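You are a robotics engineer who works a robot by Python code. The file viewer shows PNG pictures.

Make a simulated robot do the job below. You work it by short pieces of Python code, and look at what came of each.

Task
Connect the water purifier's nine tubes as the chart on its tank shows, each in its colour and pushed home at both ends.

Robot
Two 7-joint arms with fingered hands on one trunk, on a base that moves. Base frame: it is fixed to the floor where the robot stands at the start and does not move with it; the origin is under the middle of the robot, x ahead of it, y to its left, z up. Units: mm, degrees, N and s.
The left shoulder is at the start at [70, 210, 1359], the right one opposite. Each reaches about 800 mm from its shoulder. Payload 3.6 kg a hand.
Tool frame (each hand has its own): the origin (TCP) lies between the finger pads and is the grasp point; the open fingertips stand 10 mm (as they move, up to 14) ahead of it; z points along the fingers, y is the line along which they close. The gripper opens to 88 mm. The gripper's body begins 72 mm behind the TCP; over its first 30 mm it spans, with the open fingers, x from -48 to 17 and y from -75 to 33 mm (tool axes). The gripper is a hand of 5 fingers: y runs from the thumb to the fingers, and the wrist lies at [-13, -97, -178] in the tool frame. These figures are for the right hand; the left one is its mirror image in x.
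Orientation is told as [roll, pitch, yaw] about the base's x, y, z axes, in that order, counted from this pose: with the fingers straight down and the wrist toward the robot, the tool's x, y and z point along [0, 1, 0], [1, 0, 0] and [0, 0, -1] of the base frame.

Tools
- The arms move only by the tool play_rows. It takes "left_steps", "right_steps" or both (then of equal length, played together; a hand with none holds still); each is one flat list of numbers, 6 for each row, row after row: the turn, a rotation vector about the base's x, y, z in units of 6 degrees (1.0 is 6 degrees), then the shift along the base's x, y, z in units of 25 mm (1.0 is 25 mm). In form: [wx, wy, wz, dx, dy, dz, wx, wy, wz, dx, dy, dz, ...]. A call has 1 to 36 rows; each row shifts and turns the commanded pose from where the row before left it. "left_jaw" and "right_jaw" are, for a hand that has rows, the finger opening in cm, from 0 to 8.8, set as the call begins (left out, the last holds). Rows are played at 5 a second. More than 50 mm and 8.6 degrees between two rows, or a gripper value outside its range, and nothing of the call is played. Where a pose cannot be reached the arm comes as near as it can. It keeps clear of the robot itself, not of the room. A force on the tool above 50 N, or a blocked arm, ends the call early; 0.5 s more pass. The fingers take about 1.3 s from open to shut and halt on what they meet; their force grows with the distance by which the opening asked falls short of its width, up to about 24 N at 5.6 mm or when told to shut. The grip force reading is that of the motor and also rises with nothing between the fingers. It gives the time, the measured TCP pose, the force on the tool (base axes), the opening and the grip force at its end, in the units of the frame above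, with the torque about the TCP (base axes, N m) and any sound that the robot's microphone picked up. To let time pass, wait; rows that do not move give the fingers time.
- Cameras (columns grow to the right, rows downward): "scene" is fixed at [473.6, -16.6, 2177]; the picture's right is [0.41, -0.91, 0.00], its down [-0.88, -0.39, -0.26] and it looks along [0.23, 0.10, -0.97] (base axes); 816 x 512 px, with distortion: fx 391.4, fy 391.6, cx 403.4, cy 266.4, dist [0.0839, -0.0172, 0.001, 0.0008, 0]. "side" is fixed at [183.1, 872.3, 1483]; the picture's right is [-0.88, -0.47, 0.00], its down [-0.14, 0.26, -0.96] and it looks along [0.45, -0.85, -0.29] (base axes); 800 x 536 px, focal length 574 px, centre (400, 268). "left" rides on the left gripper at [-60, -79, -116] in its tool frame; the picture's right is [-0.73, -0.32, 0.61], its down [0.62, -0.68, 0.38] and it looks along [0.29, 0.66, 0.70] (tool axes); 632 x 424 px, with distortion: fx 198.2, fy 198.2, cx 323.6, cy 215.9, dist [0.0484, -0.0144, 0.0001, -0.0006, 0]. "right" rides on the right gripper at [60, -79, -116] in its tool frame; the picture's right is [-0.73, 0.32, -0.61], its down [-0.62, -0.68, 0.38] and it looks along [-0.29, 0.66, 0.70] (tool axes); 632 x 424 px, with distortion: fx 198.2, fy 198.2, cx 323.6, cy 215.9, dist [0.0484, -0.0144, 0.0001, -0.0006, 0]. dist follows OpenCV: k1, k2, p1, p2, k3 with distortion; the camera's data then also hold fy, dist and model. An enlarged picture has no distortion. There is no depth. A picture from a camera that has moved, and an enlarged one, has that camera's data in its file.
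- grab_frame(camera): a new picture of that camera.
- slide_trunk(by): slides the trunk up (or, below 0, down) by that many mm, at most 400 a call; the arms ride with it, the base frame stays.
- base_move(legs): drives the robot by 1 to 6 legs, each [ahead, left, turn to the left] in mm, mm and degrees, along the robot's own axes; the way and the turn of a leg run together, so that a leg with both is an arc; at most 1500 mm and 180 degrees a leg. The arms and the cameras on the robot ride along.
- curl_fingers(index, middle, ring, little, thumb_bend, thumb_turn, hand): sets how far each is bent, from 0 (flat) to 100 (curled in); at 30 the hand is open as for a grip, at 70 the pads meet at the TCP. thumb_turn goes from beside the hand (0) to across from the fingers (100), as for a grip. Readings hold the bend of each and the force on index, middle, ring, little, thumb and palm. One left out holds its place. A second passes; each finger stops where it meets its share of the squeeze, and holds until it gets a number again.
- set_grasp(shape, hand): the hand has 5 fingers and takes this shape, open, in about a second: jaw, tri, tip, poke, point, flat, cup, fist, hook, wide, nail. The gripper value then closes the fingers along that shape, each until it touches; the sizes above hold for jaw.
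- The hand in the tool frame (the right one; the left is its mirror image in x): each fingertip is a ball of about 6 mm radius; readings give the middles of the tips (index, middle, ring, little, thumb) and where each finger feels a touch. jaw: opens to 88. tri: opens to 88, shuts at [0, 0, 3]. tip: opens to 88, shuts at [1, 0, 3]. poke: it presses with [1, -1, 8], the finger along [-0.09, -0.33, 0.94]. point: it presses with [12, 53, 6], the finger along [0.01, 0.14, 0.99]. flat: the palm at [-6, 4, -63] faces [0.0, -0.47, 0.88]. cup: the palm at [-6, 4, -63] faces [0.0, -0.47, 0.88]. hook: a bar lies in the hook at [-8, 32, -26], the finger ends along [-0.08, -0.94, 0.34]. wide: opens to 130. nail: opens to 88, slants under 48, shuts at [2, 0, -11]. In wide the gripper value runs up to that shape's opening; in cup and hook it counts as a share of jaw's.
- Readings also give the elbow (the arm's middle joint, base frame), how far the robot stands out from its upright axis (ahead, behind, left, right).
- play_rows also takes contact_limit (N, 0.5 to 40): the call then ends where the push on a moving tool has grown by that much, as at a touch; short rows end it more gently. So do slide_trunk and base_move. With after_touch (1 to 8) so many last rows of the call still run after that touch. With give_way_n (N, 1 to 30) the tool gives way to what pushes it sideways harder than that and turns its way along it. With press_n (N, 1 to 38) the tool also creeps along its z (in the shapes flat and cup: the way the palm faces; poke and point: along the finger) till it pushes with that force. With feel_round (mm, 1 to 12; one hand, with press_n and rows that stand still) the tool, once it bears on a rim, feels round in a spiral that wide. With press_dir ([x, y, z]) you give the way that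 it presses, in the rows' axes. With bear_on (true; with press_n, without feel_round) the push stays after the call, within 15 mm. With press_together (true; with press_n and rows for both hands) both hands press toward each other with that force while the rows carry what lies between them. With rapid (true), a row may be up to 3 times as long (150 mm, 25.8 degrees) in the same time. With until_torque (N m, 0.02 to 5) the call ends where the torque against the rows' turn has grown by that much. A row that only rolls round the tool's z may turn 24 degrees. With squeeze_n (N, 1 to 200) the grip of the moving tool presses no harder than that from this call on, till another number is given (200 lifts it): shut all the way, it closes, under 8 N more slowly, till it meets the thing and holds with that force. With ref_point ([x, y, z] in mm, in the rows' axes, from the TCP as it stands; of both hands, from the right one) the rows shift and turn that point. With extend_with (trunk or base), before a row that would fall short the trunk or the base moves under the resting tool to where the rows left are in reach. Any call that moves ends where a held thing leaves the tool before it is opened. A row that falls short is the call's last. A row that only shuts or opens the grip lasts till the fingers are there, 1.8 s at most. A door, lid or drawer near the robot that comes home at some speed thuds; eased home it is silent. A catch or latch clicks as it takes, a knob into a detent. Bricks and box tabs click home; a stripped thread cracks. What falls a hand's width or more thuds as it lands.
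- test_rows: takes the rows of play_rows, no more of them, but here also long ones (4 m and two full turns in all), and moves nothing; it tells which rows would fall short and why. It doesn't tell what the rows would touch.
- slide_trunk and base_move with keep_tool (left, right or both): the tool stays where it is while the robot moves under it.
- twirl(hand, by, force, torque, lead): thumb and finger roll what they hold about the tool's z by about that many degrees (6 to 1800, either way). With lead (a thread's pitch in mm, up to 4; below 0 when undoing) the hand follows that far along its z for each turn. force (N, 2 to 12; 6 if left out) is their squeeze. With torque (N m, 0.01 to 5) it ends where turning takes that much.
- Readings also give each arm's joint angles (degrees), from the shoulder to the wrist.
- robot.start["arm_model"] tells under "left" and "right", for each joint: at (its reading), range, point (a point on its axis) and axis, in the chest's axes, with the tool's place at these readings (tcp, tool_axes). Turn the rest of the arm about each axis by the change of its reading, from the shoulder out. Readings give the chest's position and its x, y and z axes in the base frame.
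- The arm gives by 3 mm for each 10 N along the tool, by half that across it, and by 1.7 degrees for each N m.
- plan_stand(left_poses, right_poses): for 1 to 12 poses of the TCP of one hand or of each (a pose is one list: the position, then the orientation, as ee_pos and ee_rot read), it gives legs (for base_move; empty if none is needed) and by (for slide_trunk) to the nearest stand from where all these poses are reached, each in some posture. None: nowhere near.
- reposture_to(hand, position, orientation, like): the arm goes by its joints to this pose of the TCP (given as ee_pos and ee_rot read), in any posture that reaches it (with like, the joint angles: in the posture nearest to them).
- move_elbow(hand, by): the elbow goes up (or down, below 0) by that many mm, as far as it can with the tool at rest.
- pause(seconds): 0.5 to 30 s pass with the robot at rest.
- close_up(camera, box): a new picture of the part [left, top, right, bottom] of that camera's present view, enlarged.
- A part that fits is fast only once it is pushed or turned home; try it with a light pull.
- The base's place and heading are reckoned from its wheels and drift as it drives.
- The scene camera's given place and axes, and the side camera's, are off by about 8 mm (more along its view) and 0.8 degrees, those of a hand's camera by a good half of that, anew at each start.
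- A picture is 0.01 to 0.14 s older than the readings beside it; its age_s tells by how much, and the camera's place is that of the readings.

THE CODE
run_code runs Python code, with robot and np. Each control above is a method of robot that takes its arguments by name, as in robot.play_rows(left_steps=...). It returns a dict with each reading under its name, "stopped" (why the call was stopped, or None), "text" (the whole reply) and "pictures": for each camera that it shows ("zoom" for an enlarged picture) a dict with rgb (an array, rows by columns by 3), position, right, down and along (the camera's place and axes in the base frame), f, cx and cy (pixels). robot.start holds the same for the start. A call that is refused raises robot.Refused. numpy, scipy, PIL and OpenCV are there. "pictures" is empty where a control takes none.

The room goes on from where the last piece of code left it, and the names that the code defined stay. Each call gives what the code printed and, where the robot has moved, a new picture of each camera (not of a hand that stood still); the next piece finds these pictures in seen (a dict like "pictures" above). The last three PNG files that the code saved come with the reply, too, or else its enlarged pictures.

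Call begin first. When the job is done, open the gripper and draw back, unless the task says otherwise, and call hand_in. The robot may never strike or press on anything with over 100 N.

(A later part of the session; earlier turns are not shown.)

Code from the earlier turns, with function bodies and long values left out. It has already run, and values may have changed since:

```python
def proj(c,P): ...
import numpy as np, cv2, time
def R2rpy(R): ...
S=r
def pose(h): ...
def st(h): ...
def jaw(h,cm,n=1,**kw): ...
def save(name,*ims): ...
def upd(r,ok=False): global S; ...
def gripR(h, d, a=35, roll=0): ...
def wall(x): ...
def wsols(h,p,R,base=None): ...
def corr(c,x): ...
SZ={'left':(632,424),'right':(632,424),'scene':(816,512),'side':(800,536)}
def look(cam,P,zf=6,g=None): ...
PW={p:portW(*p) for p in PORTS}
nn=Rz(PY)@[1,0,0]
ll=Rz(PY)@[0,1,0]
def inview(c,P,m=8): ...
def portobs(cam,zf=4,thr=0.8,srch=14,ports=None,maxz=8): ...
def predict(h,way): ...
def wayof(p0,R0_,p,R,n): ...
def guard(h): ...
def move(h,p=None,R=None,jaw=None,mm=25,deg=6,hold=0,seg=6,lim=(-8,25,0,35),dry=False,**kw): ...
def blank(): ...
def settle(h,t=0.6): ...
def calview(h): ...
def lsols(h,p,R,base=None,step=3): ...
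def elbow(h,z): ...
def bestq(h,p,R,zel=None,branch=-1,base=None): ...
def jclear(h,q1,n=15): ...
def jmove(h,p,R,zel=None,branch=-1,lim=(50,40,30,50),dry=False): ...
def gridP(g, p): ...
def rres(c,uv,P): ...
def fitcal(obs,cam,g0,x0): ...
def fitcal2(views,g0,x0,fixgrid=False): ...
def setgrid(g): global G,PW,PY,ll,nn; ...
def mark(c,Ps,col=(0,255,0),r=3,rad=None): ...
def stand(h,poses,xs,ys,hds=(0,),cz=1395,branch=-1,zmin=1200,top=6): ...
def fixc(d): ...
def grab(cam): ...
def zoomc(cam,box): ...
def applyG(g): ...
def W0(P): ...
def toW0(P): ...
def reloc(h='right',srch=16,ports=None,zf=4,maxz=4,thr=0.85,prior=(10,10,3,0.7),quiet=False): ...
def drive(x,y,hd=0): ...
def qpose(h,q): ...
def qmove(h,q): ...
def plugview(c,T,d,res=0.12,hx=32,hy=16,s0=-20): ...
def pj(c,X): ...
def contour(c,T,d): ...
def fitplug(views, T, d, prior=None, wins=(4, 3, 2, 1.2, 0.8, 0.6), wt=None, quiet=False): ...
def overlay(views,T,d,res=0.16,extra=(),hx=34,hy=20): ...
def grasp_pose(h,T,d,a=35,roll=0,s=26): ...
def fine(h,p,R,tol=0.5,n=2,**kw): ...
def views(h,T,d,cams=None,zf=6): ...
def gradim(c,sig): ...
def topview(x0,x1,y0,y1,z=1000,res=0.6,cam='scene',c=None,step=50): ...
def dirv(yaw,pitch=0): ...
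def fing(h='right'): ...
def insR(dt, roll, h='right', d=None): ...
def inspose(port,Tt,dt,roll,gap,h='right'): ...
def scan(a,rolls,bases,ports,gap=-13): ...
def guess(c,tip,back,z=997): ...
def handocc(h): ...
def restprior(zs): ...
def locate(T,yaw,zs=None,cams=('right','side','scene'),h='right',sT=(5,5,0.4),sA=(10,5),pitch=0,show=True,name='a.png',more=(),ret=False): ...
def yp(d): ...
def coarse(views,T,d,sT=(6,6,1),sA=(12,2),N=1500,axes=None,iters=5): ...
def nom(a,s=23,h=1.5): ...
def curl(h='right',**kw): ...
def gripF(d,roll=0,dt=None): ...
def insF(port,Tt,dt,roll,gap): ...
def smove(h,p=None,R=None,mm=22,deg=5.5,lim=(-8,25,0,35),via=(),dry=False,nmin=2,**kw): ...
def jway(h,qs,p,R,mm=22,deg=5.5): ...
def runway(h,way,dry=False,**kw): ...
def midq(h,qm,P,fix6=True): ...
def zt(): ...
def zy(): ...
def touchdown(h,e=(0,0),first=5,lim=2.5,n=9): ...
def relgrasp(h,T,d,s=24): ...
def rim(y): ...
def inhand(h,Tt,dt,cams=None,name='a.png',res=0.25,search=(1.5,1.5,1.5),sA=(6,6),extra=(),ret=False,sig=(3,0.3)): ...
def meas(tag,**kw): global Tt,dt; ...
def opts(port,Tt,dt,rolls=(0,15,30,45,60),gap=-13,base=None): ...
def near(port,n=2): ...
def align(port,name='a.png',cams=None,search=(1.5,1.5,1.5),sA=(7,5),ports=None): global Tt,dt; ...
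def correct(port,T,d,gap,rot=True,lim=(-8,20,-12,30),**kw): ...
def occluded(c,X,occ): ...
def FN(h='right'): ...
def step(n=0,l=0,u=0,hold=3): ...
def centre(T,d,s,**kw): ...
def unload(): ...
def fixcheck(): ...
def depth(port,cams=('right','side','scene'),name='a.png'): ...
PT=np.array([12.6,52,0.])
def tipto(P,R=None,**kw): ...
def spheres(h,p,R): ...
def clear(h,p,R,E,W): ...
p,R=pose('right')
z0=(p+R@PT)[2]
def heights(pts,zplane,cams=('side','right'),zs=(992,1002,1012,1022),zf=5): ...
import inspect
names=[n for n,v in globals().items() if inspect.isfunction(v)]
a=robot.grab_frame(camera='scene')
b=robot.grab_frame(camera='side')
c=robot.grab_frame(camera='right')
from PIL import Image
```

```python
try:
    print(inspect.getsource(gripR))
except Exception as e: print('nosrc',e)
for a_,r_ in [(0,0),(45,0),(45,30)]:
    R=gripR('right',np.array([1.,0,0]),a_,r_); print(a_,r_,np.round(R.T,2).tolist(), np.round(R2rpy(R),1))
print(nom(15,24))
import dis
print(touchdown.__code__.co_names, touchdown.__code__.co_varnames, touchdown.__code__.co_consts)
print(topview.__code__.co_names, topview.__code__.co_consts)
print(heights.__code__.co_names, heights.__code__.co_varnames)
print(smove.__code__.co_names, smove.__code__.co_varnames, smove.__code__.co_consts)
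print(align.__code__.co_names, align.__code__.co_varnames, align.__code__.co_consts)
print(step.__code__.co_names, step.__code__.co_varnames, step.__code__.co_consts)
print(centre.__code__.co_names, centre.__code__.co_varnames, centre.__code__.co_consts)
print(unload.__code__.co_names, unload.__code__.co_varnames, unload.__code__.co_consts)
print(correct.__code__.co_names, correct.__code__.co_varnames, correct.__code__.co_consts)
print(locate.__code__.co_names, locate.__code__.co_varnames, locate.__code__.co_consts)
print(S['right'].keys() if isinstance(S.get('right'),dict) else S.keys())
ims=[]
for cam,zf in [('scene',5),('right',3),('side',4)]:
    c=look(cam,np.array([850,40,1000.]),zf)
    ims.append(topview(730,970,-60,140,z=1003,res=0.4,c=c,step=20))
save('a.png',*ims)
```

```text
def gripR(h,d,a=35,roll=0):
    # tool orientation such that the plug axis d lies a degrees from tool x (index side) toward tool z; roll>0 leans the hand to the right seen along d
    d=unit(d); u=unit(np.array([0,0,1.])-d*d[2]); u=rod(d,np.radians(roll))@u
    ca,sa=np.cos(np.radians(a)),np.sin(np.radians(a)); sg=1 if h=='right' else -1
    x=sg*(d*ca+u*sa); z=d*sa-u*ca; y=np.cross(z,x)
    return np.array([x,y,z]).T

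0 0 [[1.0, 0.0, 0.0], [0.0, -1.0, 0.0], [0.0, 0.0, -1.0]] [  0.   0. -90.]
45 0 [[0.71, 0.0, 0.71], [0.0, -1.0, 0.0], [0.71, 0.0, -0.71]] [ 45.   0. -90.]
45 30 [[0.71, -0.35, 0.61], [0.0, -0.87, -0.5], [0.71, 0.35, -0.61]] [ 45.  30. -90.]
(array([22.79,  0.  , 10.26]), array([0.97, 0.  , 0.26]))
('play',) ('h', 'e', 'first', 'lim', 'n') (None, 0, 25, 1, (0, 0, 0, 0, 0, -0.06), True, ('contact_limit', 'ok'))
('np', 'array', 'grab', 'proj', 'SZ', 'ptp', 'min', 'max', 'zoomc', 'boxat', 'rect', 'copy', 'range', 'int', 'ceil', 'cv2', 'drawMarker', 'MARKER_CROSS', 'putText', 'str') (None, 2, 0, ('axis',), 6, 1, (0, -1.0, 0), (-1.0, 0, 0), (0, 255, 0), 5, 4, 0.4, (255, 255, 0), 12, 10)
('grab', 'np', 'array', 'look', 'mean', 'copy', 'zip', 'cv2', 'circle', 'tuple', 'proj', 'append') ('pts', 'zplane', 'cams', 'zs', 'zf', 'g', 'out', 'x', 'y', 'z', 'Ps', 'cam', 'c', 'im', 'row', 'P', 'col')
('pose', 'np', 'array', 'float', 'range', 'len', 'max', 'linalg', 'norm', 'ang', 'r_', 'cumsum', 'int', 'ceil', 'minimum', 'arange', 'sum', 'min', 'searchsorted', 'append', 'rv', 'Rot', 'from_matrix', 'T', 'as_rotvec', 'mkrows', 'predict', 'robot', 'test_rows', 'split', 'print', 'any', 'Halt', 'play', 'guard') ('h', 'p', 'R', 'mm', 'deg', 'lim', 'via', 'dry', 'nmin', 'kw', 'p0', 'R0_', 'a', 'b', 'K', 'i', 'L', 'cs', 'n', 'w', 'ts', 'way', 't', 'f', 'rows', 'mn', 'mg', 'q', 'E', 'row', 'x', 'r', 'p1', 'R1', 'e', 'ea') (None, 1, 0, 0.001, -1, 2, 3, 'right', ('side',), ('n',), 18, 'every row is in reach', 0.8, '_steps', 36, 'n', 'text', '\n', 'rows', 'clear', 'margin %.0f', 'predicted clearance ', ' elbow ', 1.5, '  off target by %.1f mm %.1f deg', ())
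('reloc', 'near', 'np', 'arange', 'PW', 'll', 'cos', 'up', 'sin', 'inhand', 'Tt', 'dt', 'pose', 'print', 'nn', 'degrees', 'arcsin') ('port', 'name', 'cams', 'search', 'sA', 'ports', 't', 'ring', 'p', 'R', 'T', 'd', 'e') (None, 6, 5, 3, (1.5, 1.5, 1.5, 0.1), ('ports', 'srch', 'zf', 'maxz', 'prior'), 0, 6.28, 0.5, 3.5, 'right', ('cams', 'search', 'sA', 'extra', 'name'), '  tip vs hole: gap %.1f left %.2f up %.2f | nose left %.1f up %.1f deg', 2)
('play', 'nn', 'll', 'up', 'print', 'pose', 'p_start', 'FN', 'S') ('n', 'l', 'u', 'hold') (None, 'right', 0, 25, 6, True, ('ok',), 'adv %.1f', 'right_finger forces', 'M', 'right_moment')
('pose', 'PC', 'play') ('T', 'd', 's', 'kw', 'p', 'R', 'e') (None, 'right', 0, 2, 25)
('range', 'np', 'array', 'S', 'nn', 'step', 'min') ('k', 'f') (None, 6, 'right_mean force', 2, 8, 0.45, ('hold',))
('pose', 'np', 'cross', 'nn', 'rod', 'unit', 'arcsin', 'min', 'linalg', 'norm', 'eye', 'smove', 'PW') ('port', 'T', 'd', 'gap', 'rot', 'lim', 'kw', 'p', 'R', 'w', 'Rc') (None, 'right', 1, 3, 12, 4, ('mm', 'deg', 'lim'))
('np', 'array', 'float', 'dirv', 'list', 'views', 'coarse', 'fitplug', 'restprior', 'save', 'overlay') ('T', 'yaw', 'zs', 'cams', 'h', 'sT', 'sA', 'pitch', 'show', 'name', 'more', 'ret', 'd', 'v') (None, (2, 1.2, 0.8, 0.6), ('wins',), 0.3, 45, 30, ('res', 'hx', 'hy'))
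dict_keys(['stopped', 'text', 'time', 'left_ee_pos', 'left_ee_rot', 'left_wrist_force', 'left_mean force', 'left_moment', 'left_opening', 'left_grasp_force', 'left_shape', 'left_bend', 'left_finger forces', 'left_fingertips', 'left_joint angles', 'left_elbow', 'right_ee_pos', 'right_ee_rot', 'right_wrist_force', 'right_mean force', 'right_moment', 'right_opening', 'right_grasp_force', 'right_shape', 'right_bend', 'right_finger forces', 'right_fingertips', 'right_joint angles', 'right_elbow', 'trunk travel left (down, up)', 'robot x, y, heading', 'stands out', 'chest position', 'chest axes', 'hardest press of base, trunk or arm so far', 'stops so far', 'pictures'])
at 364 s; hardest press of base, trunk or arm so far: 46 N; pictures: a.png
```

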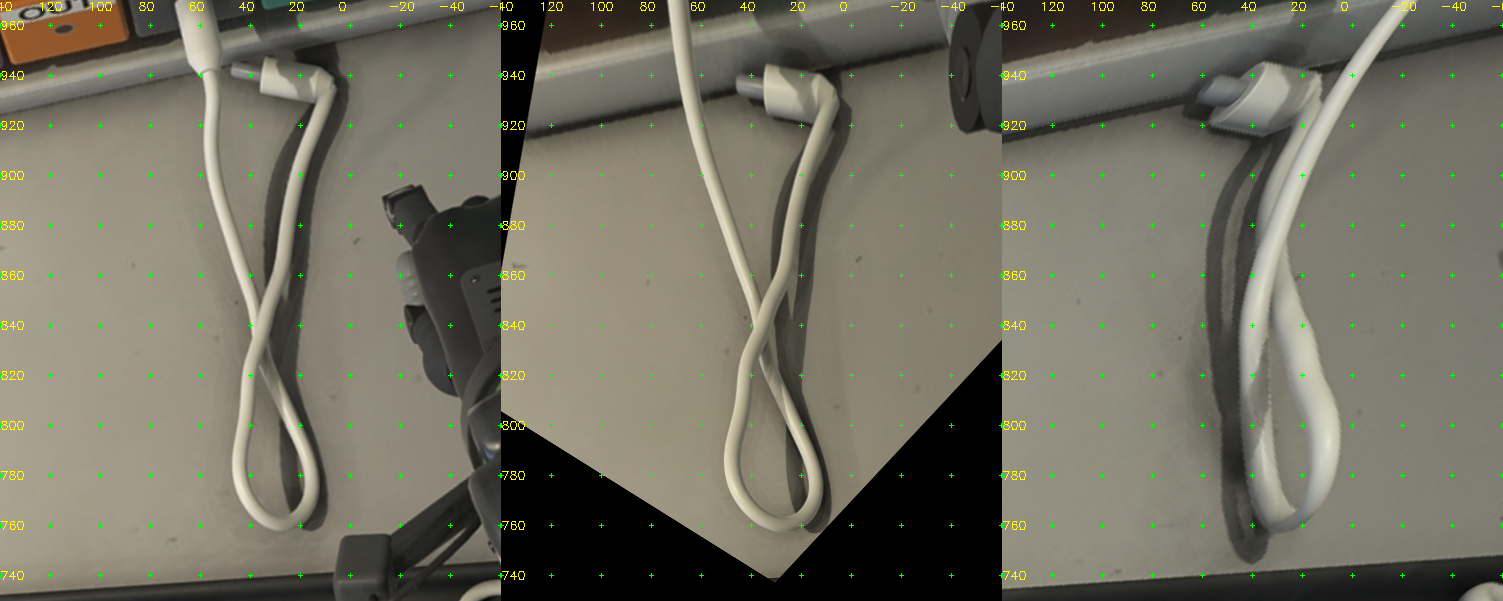

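```python
p,R=pose('right')
Rg=gripR('right',dirv(20),5,0); Pg=np.array([786,44,1003.])
smove('right',Pg+[0,0,90],Rg,via=[(p+[-40,0,20],R)],dry=True)
for P,hd in [(Pg,20),((770,150,1050),70),((785,240,1000),100),((770,340,1000),105)]:
    Q,E,mg,W=wsols('right',np.array(P,float),gripR('right',dirv(hd),10,0)); k=(Q[:,5]<0)&(E[:,2]>1200)
    print(P,hd,Q[k][mg[k].argmax()].round(),E[k][mg[k].argmax()].round(),mg[k].max().round())
st('right')
upd(robot.set_grasp(shape='tri',hand='right')); jaw('right',2.0,4)
smove('right',Pg+[0,0,70],Rg,via=[(p+[-40,0,20],R)]); st('right')
```

```text
rows 20 clear [ 97.27 178.34 102.23  53.18] margin 1 [  99.1    35.8  -127.45   96.1    62.5   -80.    140.11] [ 564.8   -63.9  1423.12] every row is in reach
[ 786.   44. 1003.] 20 [  91.   30. -136.   89.   55.  -68.  153.] [ 579.  -39. 1383.] 11.0
(770, 150, 1050) 70 [  89.   40. -122.  107.   33.  -59.  118.] [ 554.  -80. 1378.] 22.0
(785, 240, 1000) 100 [  71.   32. -105.   91.   34.  -42.   81.] [ 559.  -44. 1301.] 39.0
(770, 340, 1000) 105 [  72.   18. -108.   85.   34.  -45.   85.] [ 586.   29. 1298.] 36.0
right t 363.8 p [802.8, -44.5, 1097.4] rot [0.0, -5.2, 14.8] F [0.8, 0.0, -0.2] M [-0.01, 0.02, 0.02] open 0.0 grip 0.2 
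   q [63.7, 68.7, -80.3, 93.0, 68.0, -34.4, 16.9] elbow [429.4, -174.8, 1342.8]
right t 371.4 p [787.2, 46.0, 1073.6] rot [4.8, 0.4, -69.9] F [-0.1, -0.1, -0.3] M [-0.02, 0.05, -0.01] open 18.8 grip 0.1 
   q [93.9, 36.8, -123.3, 94.3, 59.0, -80.8, 139.1] elbow [561.4, -66.4, 1398.6]
at 371 s; hardest press of base, trunk or arm so far: 46 N; pictures: scene, right, side
```

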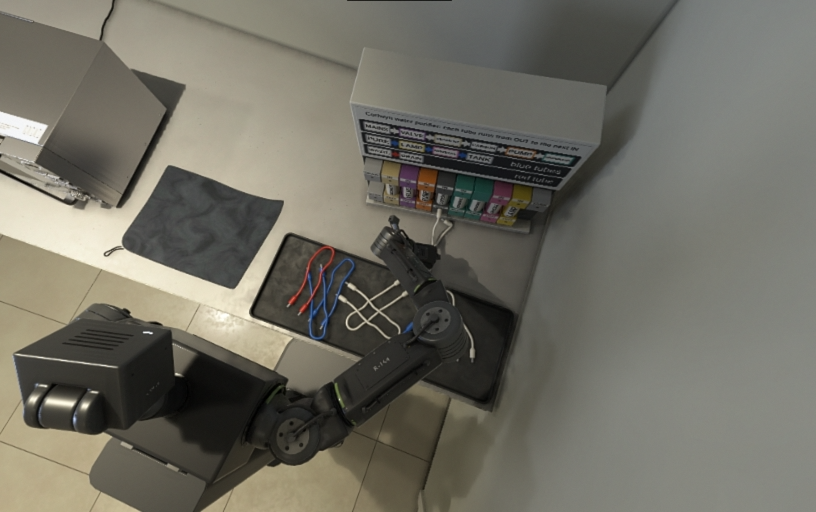

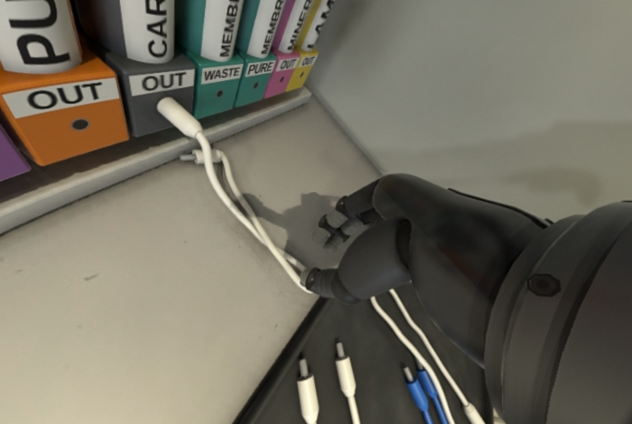

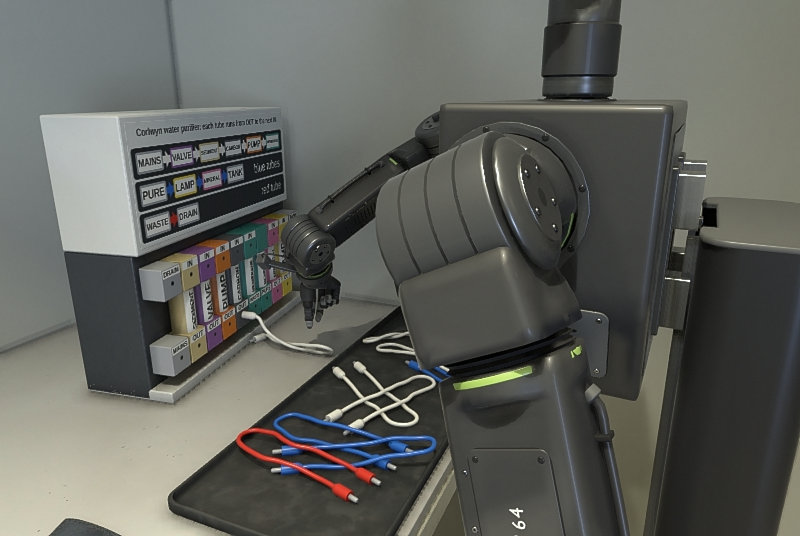

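```python
def zz(P=None,zf=(3,5,5),cams=('right','side','scene'),h='right',sc=0.8):
    P=pose(h)[0] if P is None else np.array(P,float)
    return [cv2.resize(look(c,P,z)['rgb'],None,fx=sc*632/SZ[c][0],fy=sc*632/SZ[c][0],interpolation=cv2.INTER_AREA) for c,z in zip(cams,zf)]
smove('right',Pg,Rg,contact_limit=3); a=zz()
jaw('right',0,3,squeeze_n=3); fing(); b=zz()
save('a.png',*a); save('b.png',*b)
```

```text
tips [[7.4, 2.3, 2.6], [-6.7, 3.0, 3.1], [-1.3, -5.4, 3.2]] touch [] f [0.0, 0.0, 0.1, 0.0, 0.0, 0.1] open 0.3 grip 2.9 t 377.0
at 377 s; hardest press of base, trunk or arm so far: 46 N; pictures: scene, right, side, a.png, b.png
```

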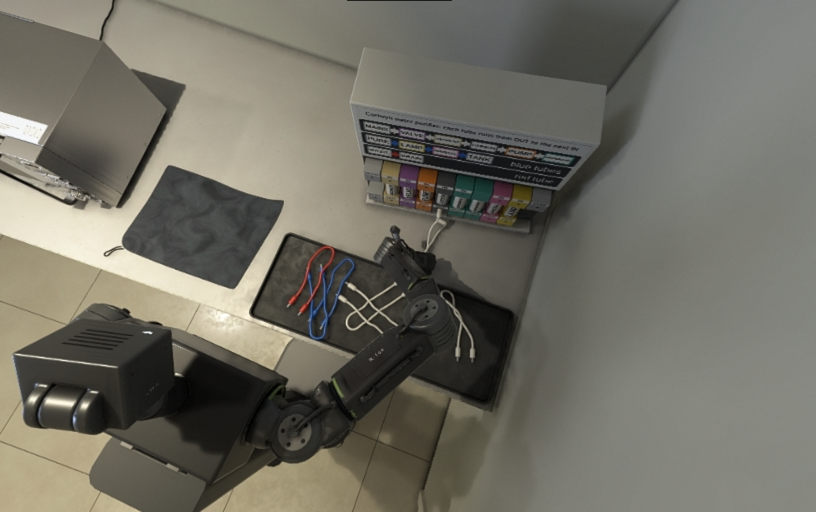

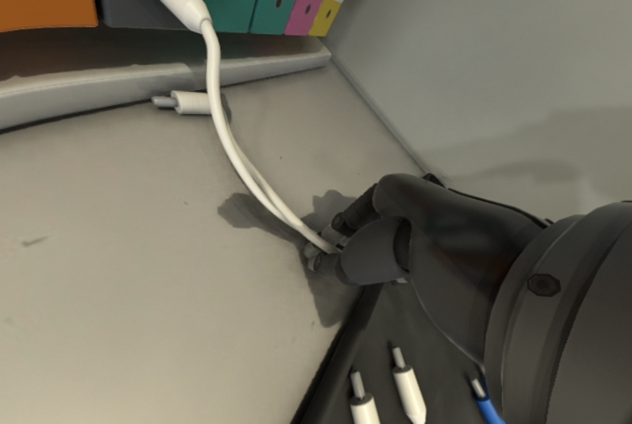

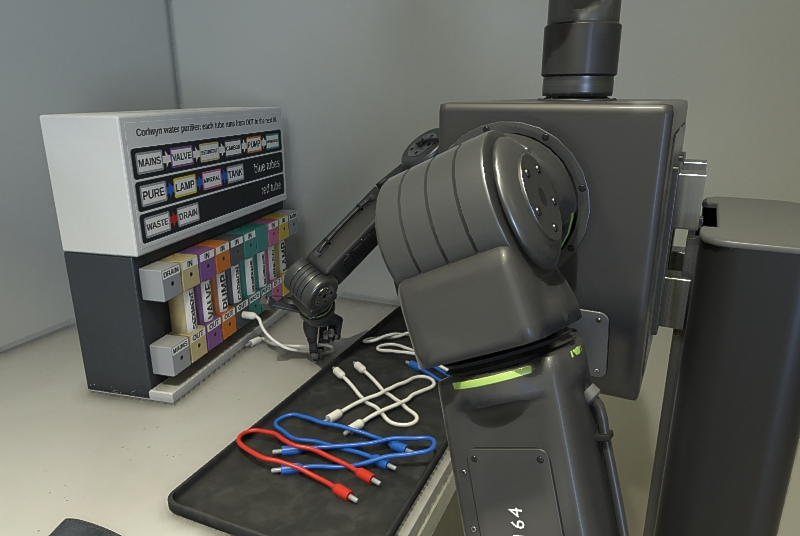

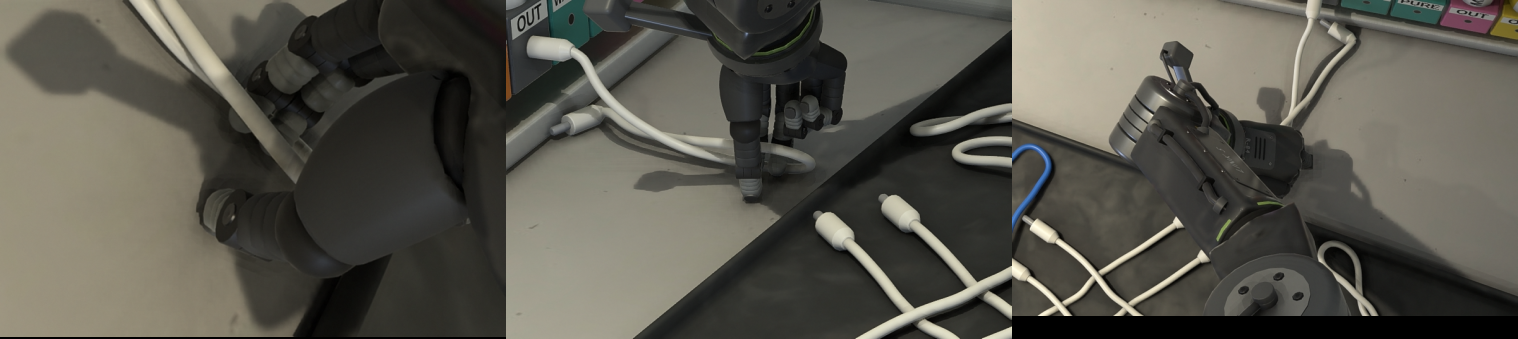

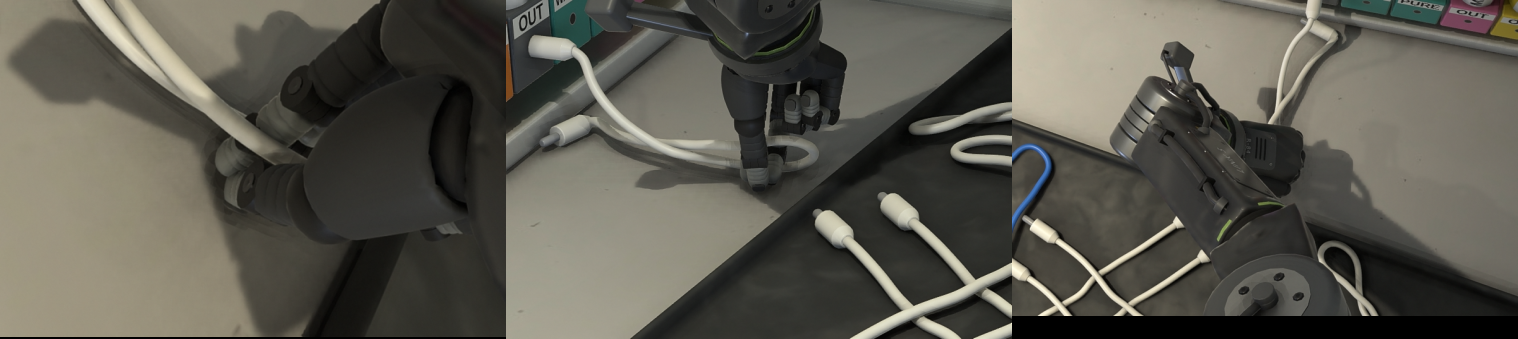

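```python
smove('right',[765,60,1080],gripR('right',dirv(30),5,0),contact_limit=None) if False else smove('right',[765,60,1080],gripR('right',dirv(30),5,0))
a=zz(pose('right')[0]+[50,0,-30],zf=(1.5,3,4))
smove('right',[770,160,1070],gripR('right',dirv(75),5,0)); st('right')
b=zz(pose('right')[0]+[50,0,-30],zf=(1.5,3,4))
save('a.png',*a); save('b.png',*b)
```

```text
right t 382.1 p [768.6, 160.8, 1070.3] rot [4.8, 0.3, -15.1] F [0.4, -0.5, 0.3] M [0.02, 0.01, -0.01] open 0.3 grip 2.7 
   q [93.9, 37.2, -123.8, 108.2, 39.4, -60.4, 111.1] elbow [561.2, -67.3, 1401.2]
at 382 s; hardest press of base, trunk or arm so far: 46 N; pictures: scene, right, side, a.png, b.png
```

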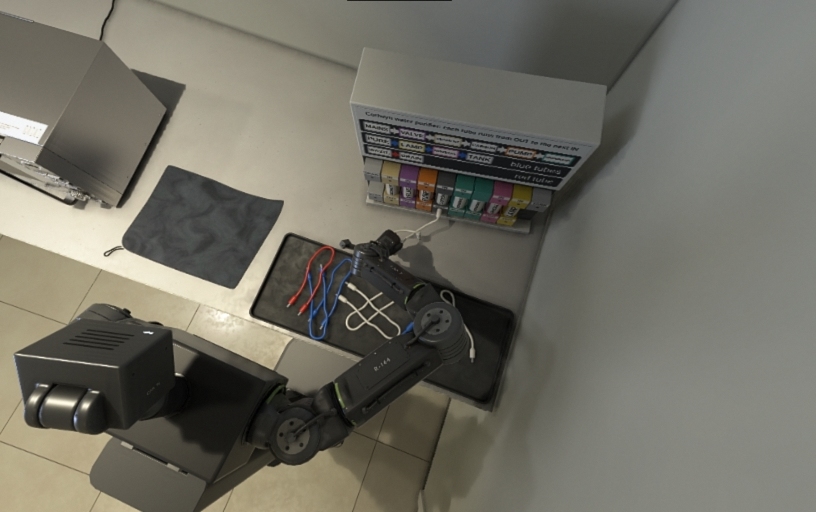

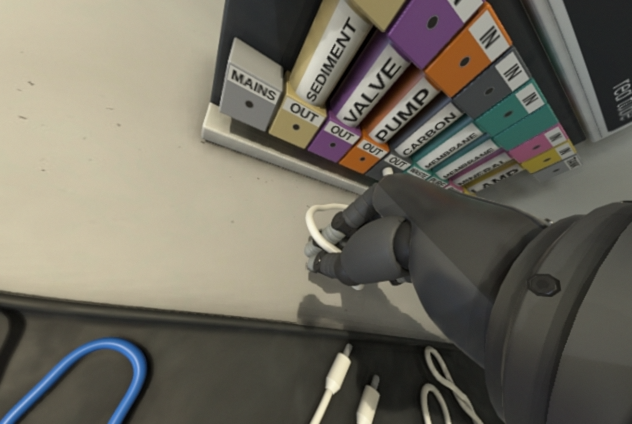

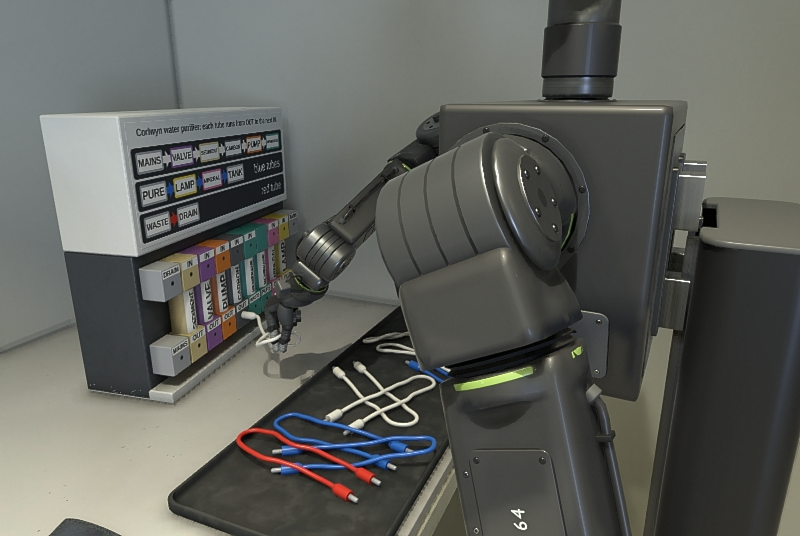

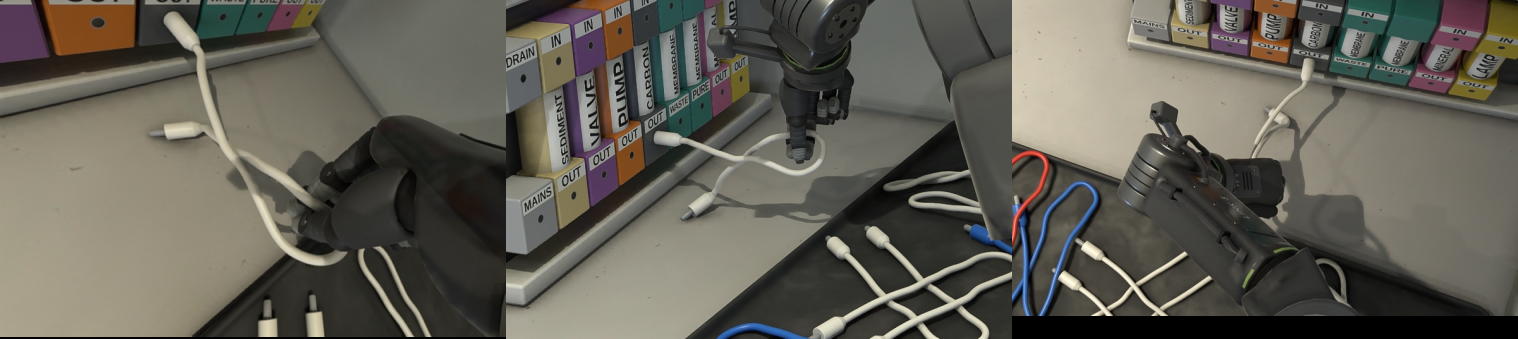

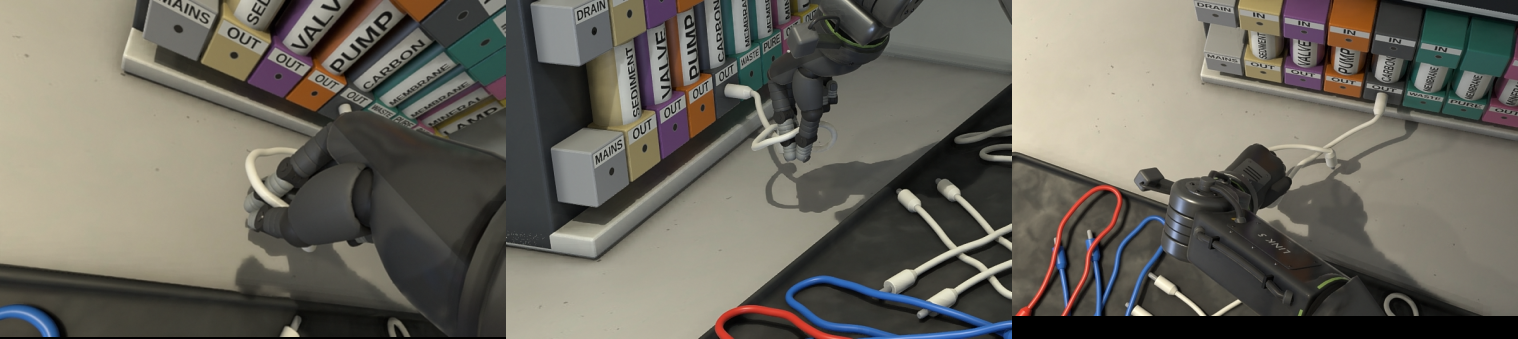

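```python
a=zz([820,120,1050],zf=(1.5,6,6))
smove('right',[775,220,1070],gripR('right',dirv(95),5,0),contact_limit=3,ok=True); st('right')
b=zz(pose('right')[0]+[20,-20,-20],zf=(1.5,5,6))
save('a.png',*a); save('b.png',*b)
```

```text
right t 385.4 p [777.6, 220.3, 1071.4] rot [4.9, -0.5, 5.1] F [0.6, 0.3, -0.7] M [0.01, 0.04, -0.01] open 0.3 grip 3.2 
   q [94.2, 31.6, -123.9, 104.1, 39.5, -48.3, 97.6] elbow [573.9, -41.8, 1402.2]
at 386 s; hardest press of base, trunk or arm so far: 46 N; pictures: scene, right, side, a.png, b.png
```

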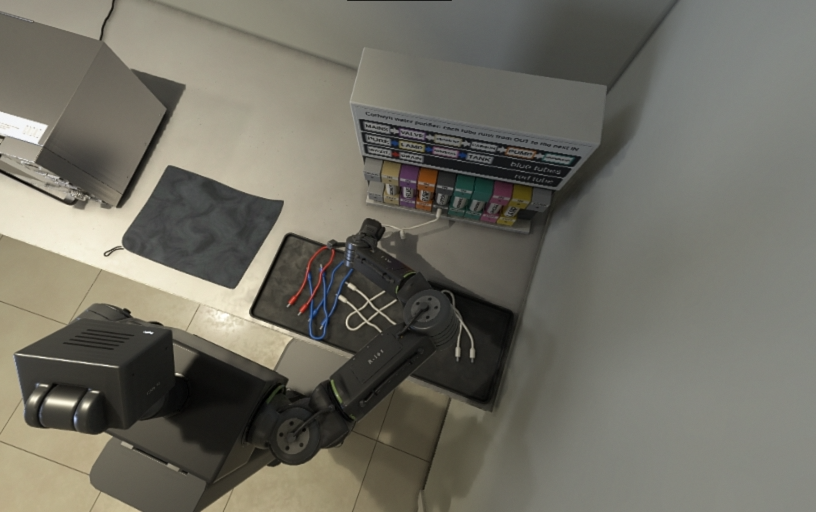

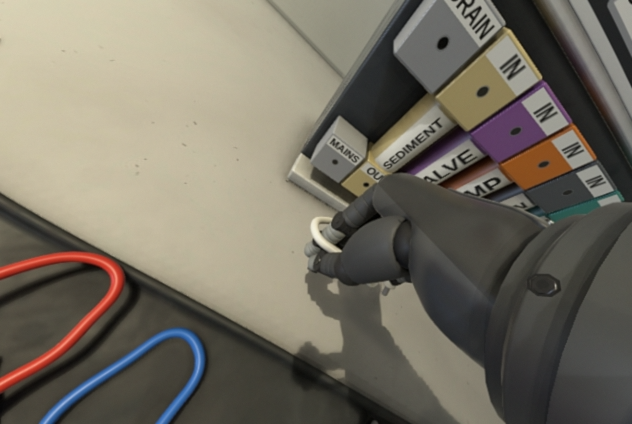

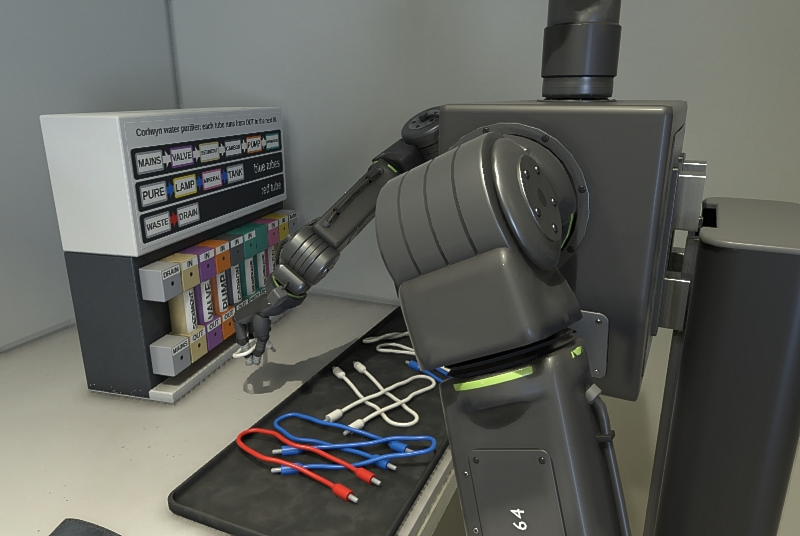

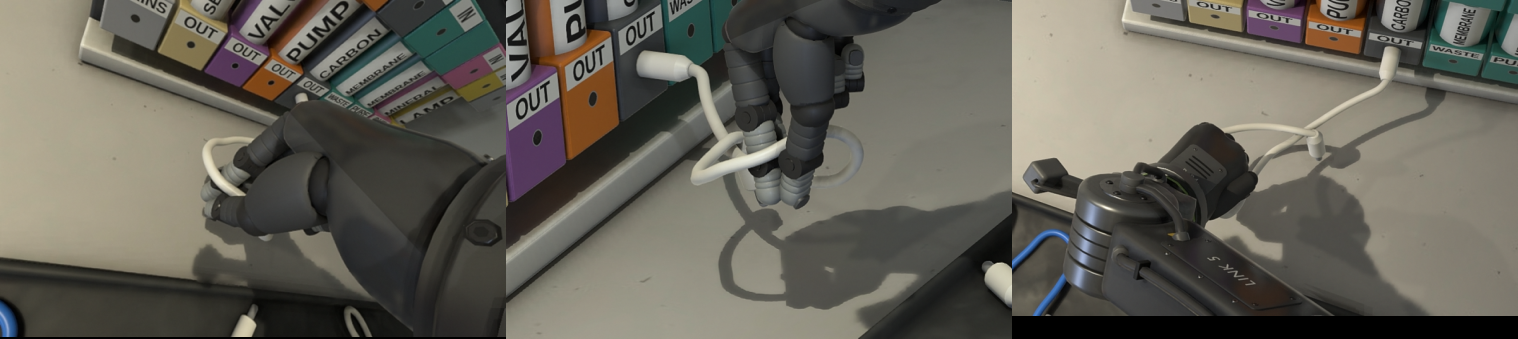

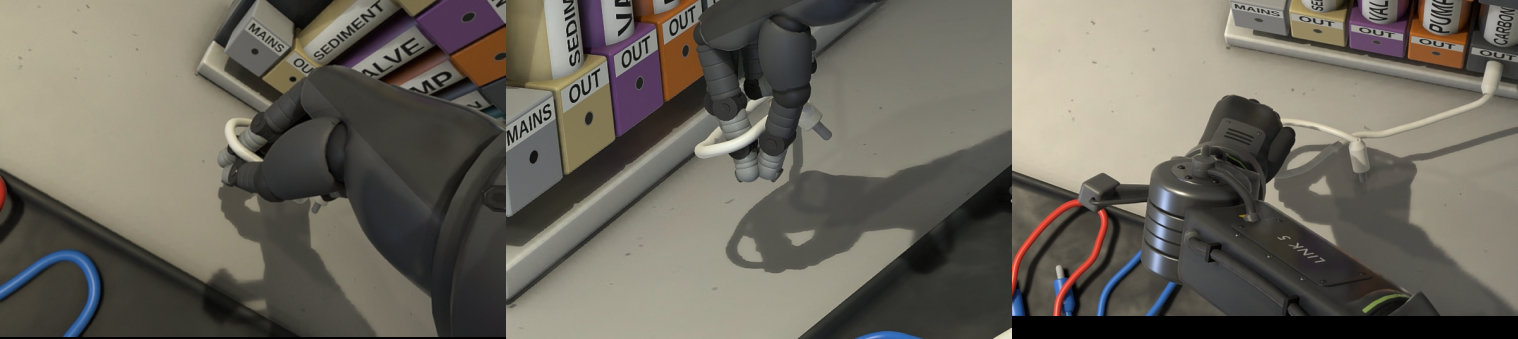

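```python
smove('right',[770,270,1070],gripR('right',dirv(110),5,0),contact_limit=3,ok=True); st('right')
a=zz(pose('right')[0]+[20,-20,-20],zf=(2,5,6))
smove('right',[765,305,1070],gripR('right',dirv(115),5,0),contact_limit=3,ok=True); st('right')
b=zz(pose('right')[0]+[20,-20,-20],zf=(2,5,6))
save('a.png',*a); save('b.png',*b)
```

```text
>> stopped in row 4 (right hand): the force on the tool changed by as much as was asked; the commanded pose now lies on the row's line, as far along as the tool got
  off target by 25.4 mm 7.1 deg [  4.4 -25.    0.5]
right t 387.8 p [774.4, 245.0, 1070.5] rot [5.1, 0.1, 12.9] F [1.0, -2.0, -0.2] M [0.07, 0.02, -0.03] open 0.3 grip 3.0 
   q [94.0, 29.6, -123.7, 102.6, 41.3, -43.5, 91.2] elbow [583.6, -30.8, 1403.2]
  >> stopped in row 2 (right hand): the force on the tool changed by as much as was asked; the commanded pose now lies on the row's line, as far along as the tool got
  off target by 52.4 mm 10.5 deg [  6.4 -52.    0.6]
right t 390.2 p [771.4, 253.0, 1070.6] rot [5.4, 0.2, 14.5] F [0.6, -2.1, -0.8] M [0.02, 0.02, -0.02] open 0.3 grip 2.9 
   q [93.8, 28.9, -123.3, 102.2, 42.0, -42.6, 89.8] elbow [588.0, -28.8, 1400.5]
at 391 s; hardest press of base, trunk or arm so far: 46 N; pictures: scene, right, side, a.png, b.png
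```

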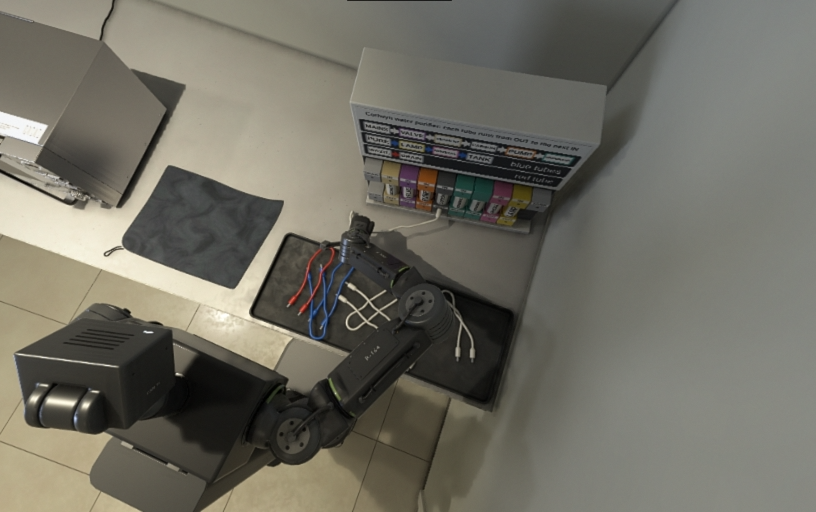

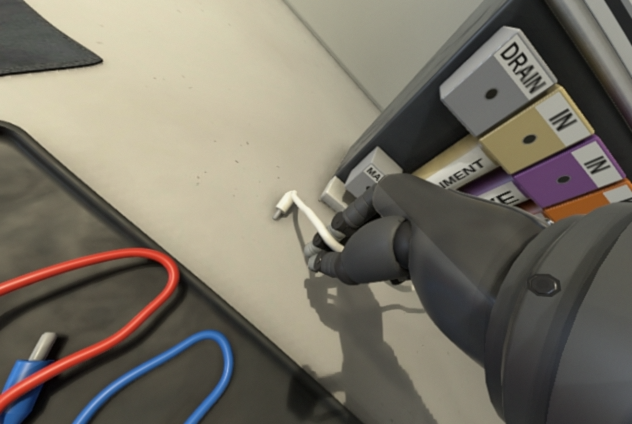

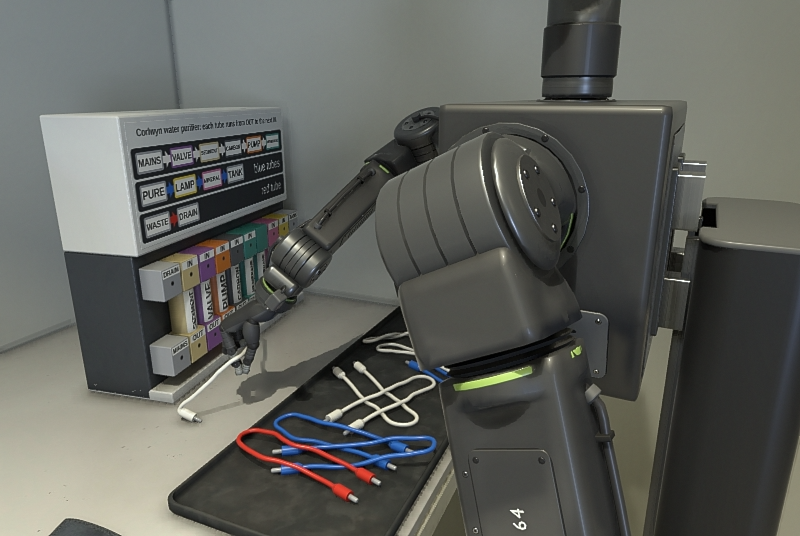

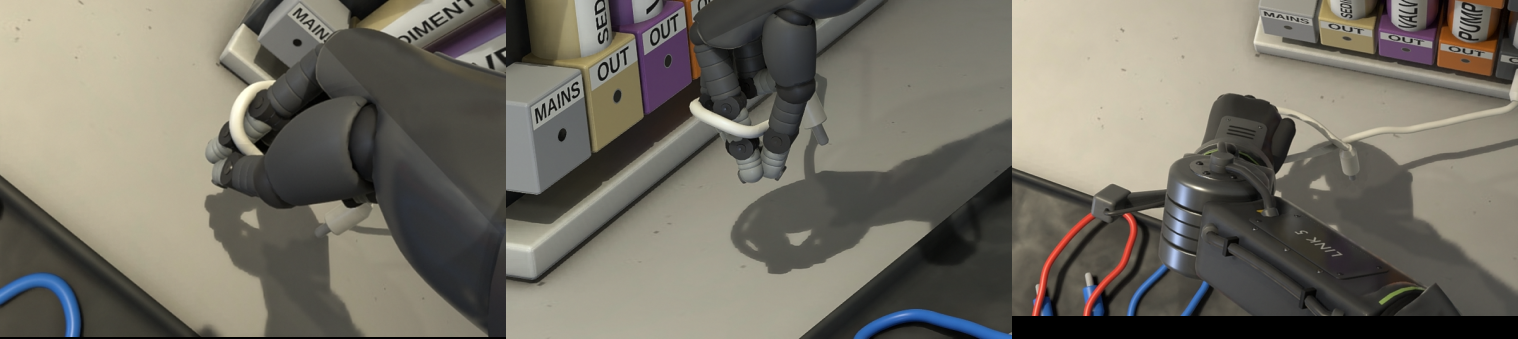

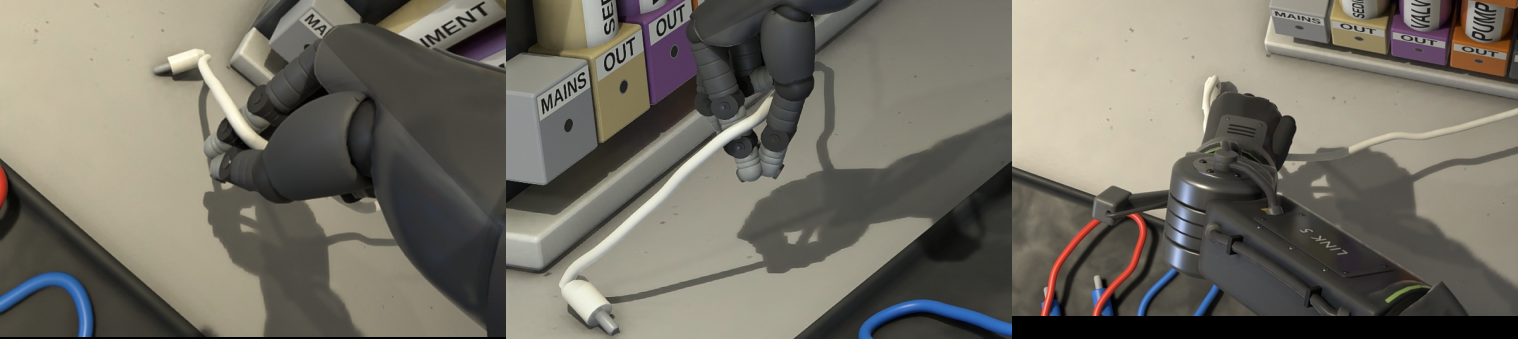

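```python
p,R=pose('right')
smove('right',[768,240,1003],R); st('right')
a=zz([810,300,1000],zf=(1.5,3.5,4))
jaw('right',1.6,4); settle('right',1.0)
b=zz([810,300,1000],zf=(1.5,3.5,4))
save('a.png',*a); save('b.png',*b)
```

```text
right t 394.8 p [768.7, 239.3, 1003.9] rot [5.0, -0.1, 14.4] F [-0.7, 0.9, -0.5] M [-0.02, 0.05, -0.02] open 0.3 grip 3.0 
   q [84.2, 28.7, -123.7, 96.2, 31.1, -39.7, 93.6] elbow [580.4, -27.8, 1353.6]
at 398 s; hardest press of base, trunk or arm so far: 46 N; pictures: scene, right, side, a.png, b.png
```

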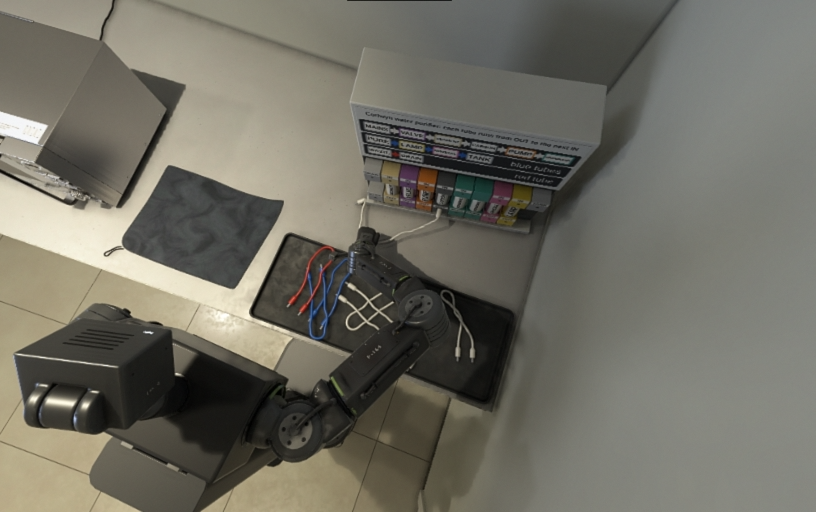

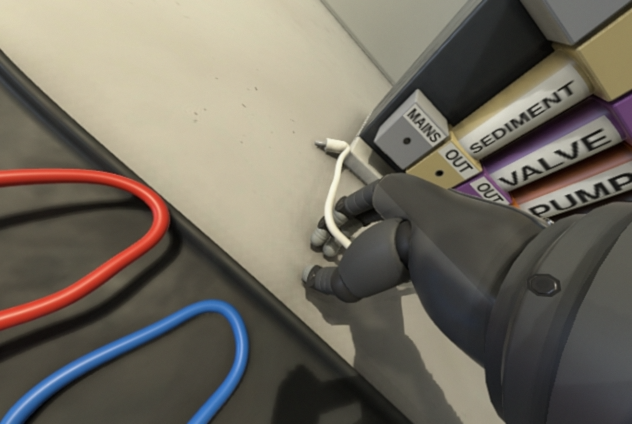

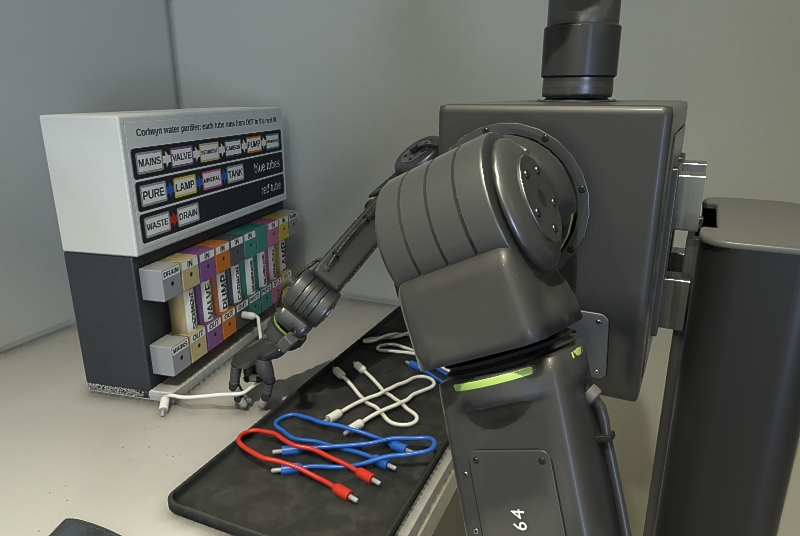

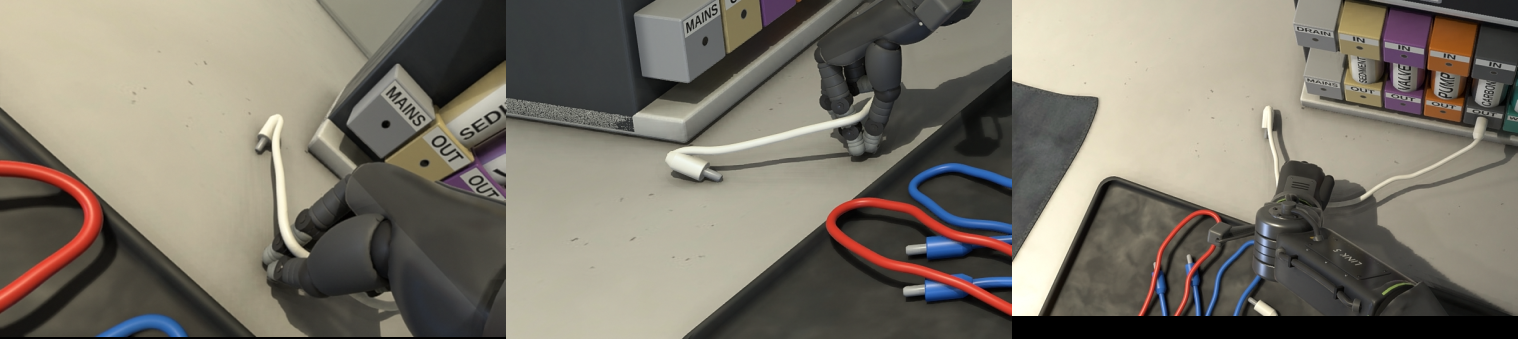

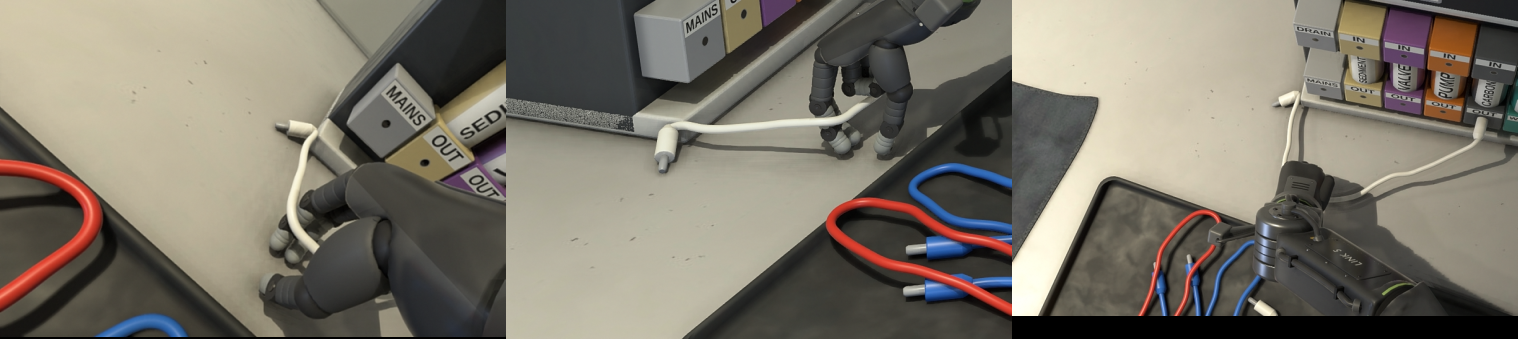

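```python
jaw('right',0,3,squeeze_n=3)
G_=lambda hd,a=5: gripR('right',dirv(hd),a,0)
smove('right',[778,120,1030],G_(100),via=[((768,215,1025),G_(104))]); a=zz([820,150,1000],zf=(1.3,3.5,4))
smove('right',[790,-15,1015],G_(80),via=[((780,50,1030),G_(92))]); st('right')
b=zz([830,30,1000],zf=(1.3,4,4))
save('a.png',*a); save('b.png',*b)
```

```text
right t 404.0 p [788.8, -14.8, 1014.7] rot [5.0, 0.1, -9.8] F [0.1, 0.6, 0.6] M [0.02, -0.01, 0.0] open 0.1 grip 3.0 
   q [85.8, 57.3, -123.6, 93.2, 37.1, -32.7, 86.0] elbow [486.4, -148.8, 1369.2]
at 404 s; hardest press of base, trunk or arm so far: 46 N; pictures: scene, right, side, a.png, b.png
```

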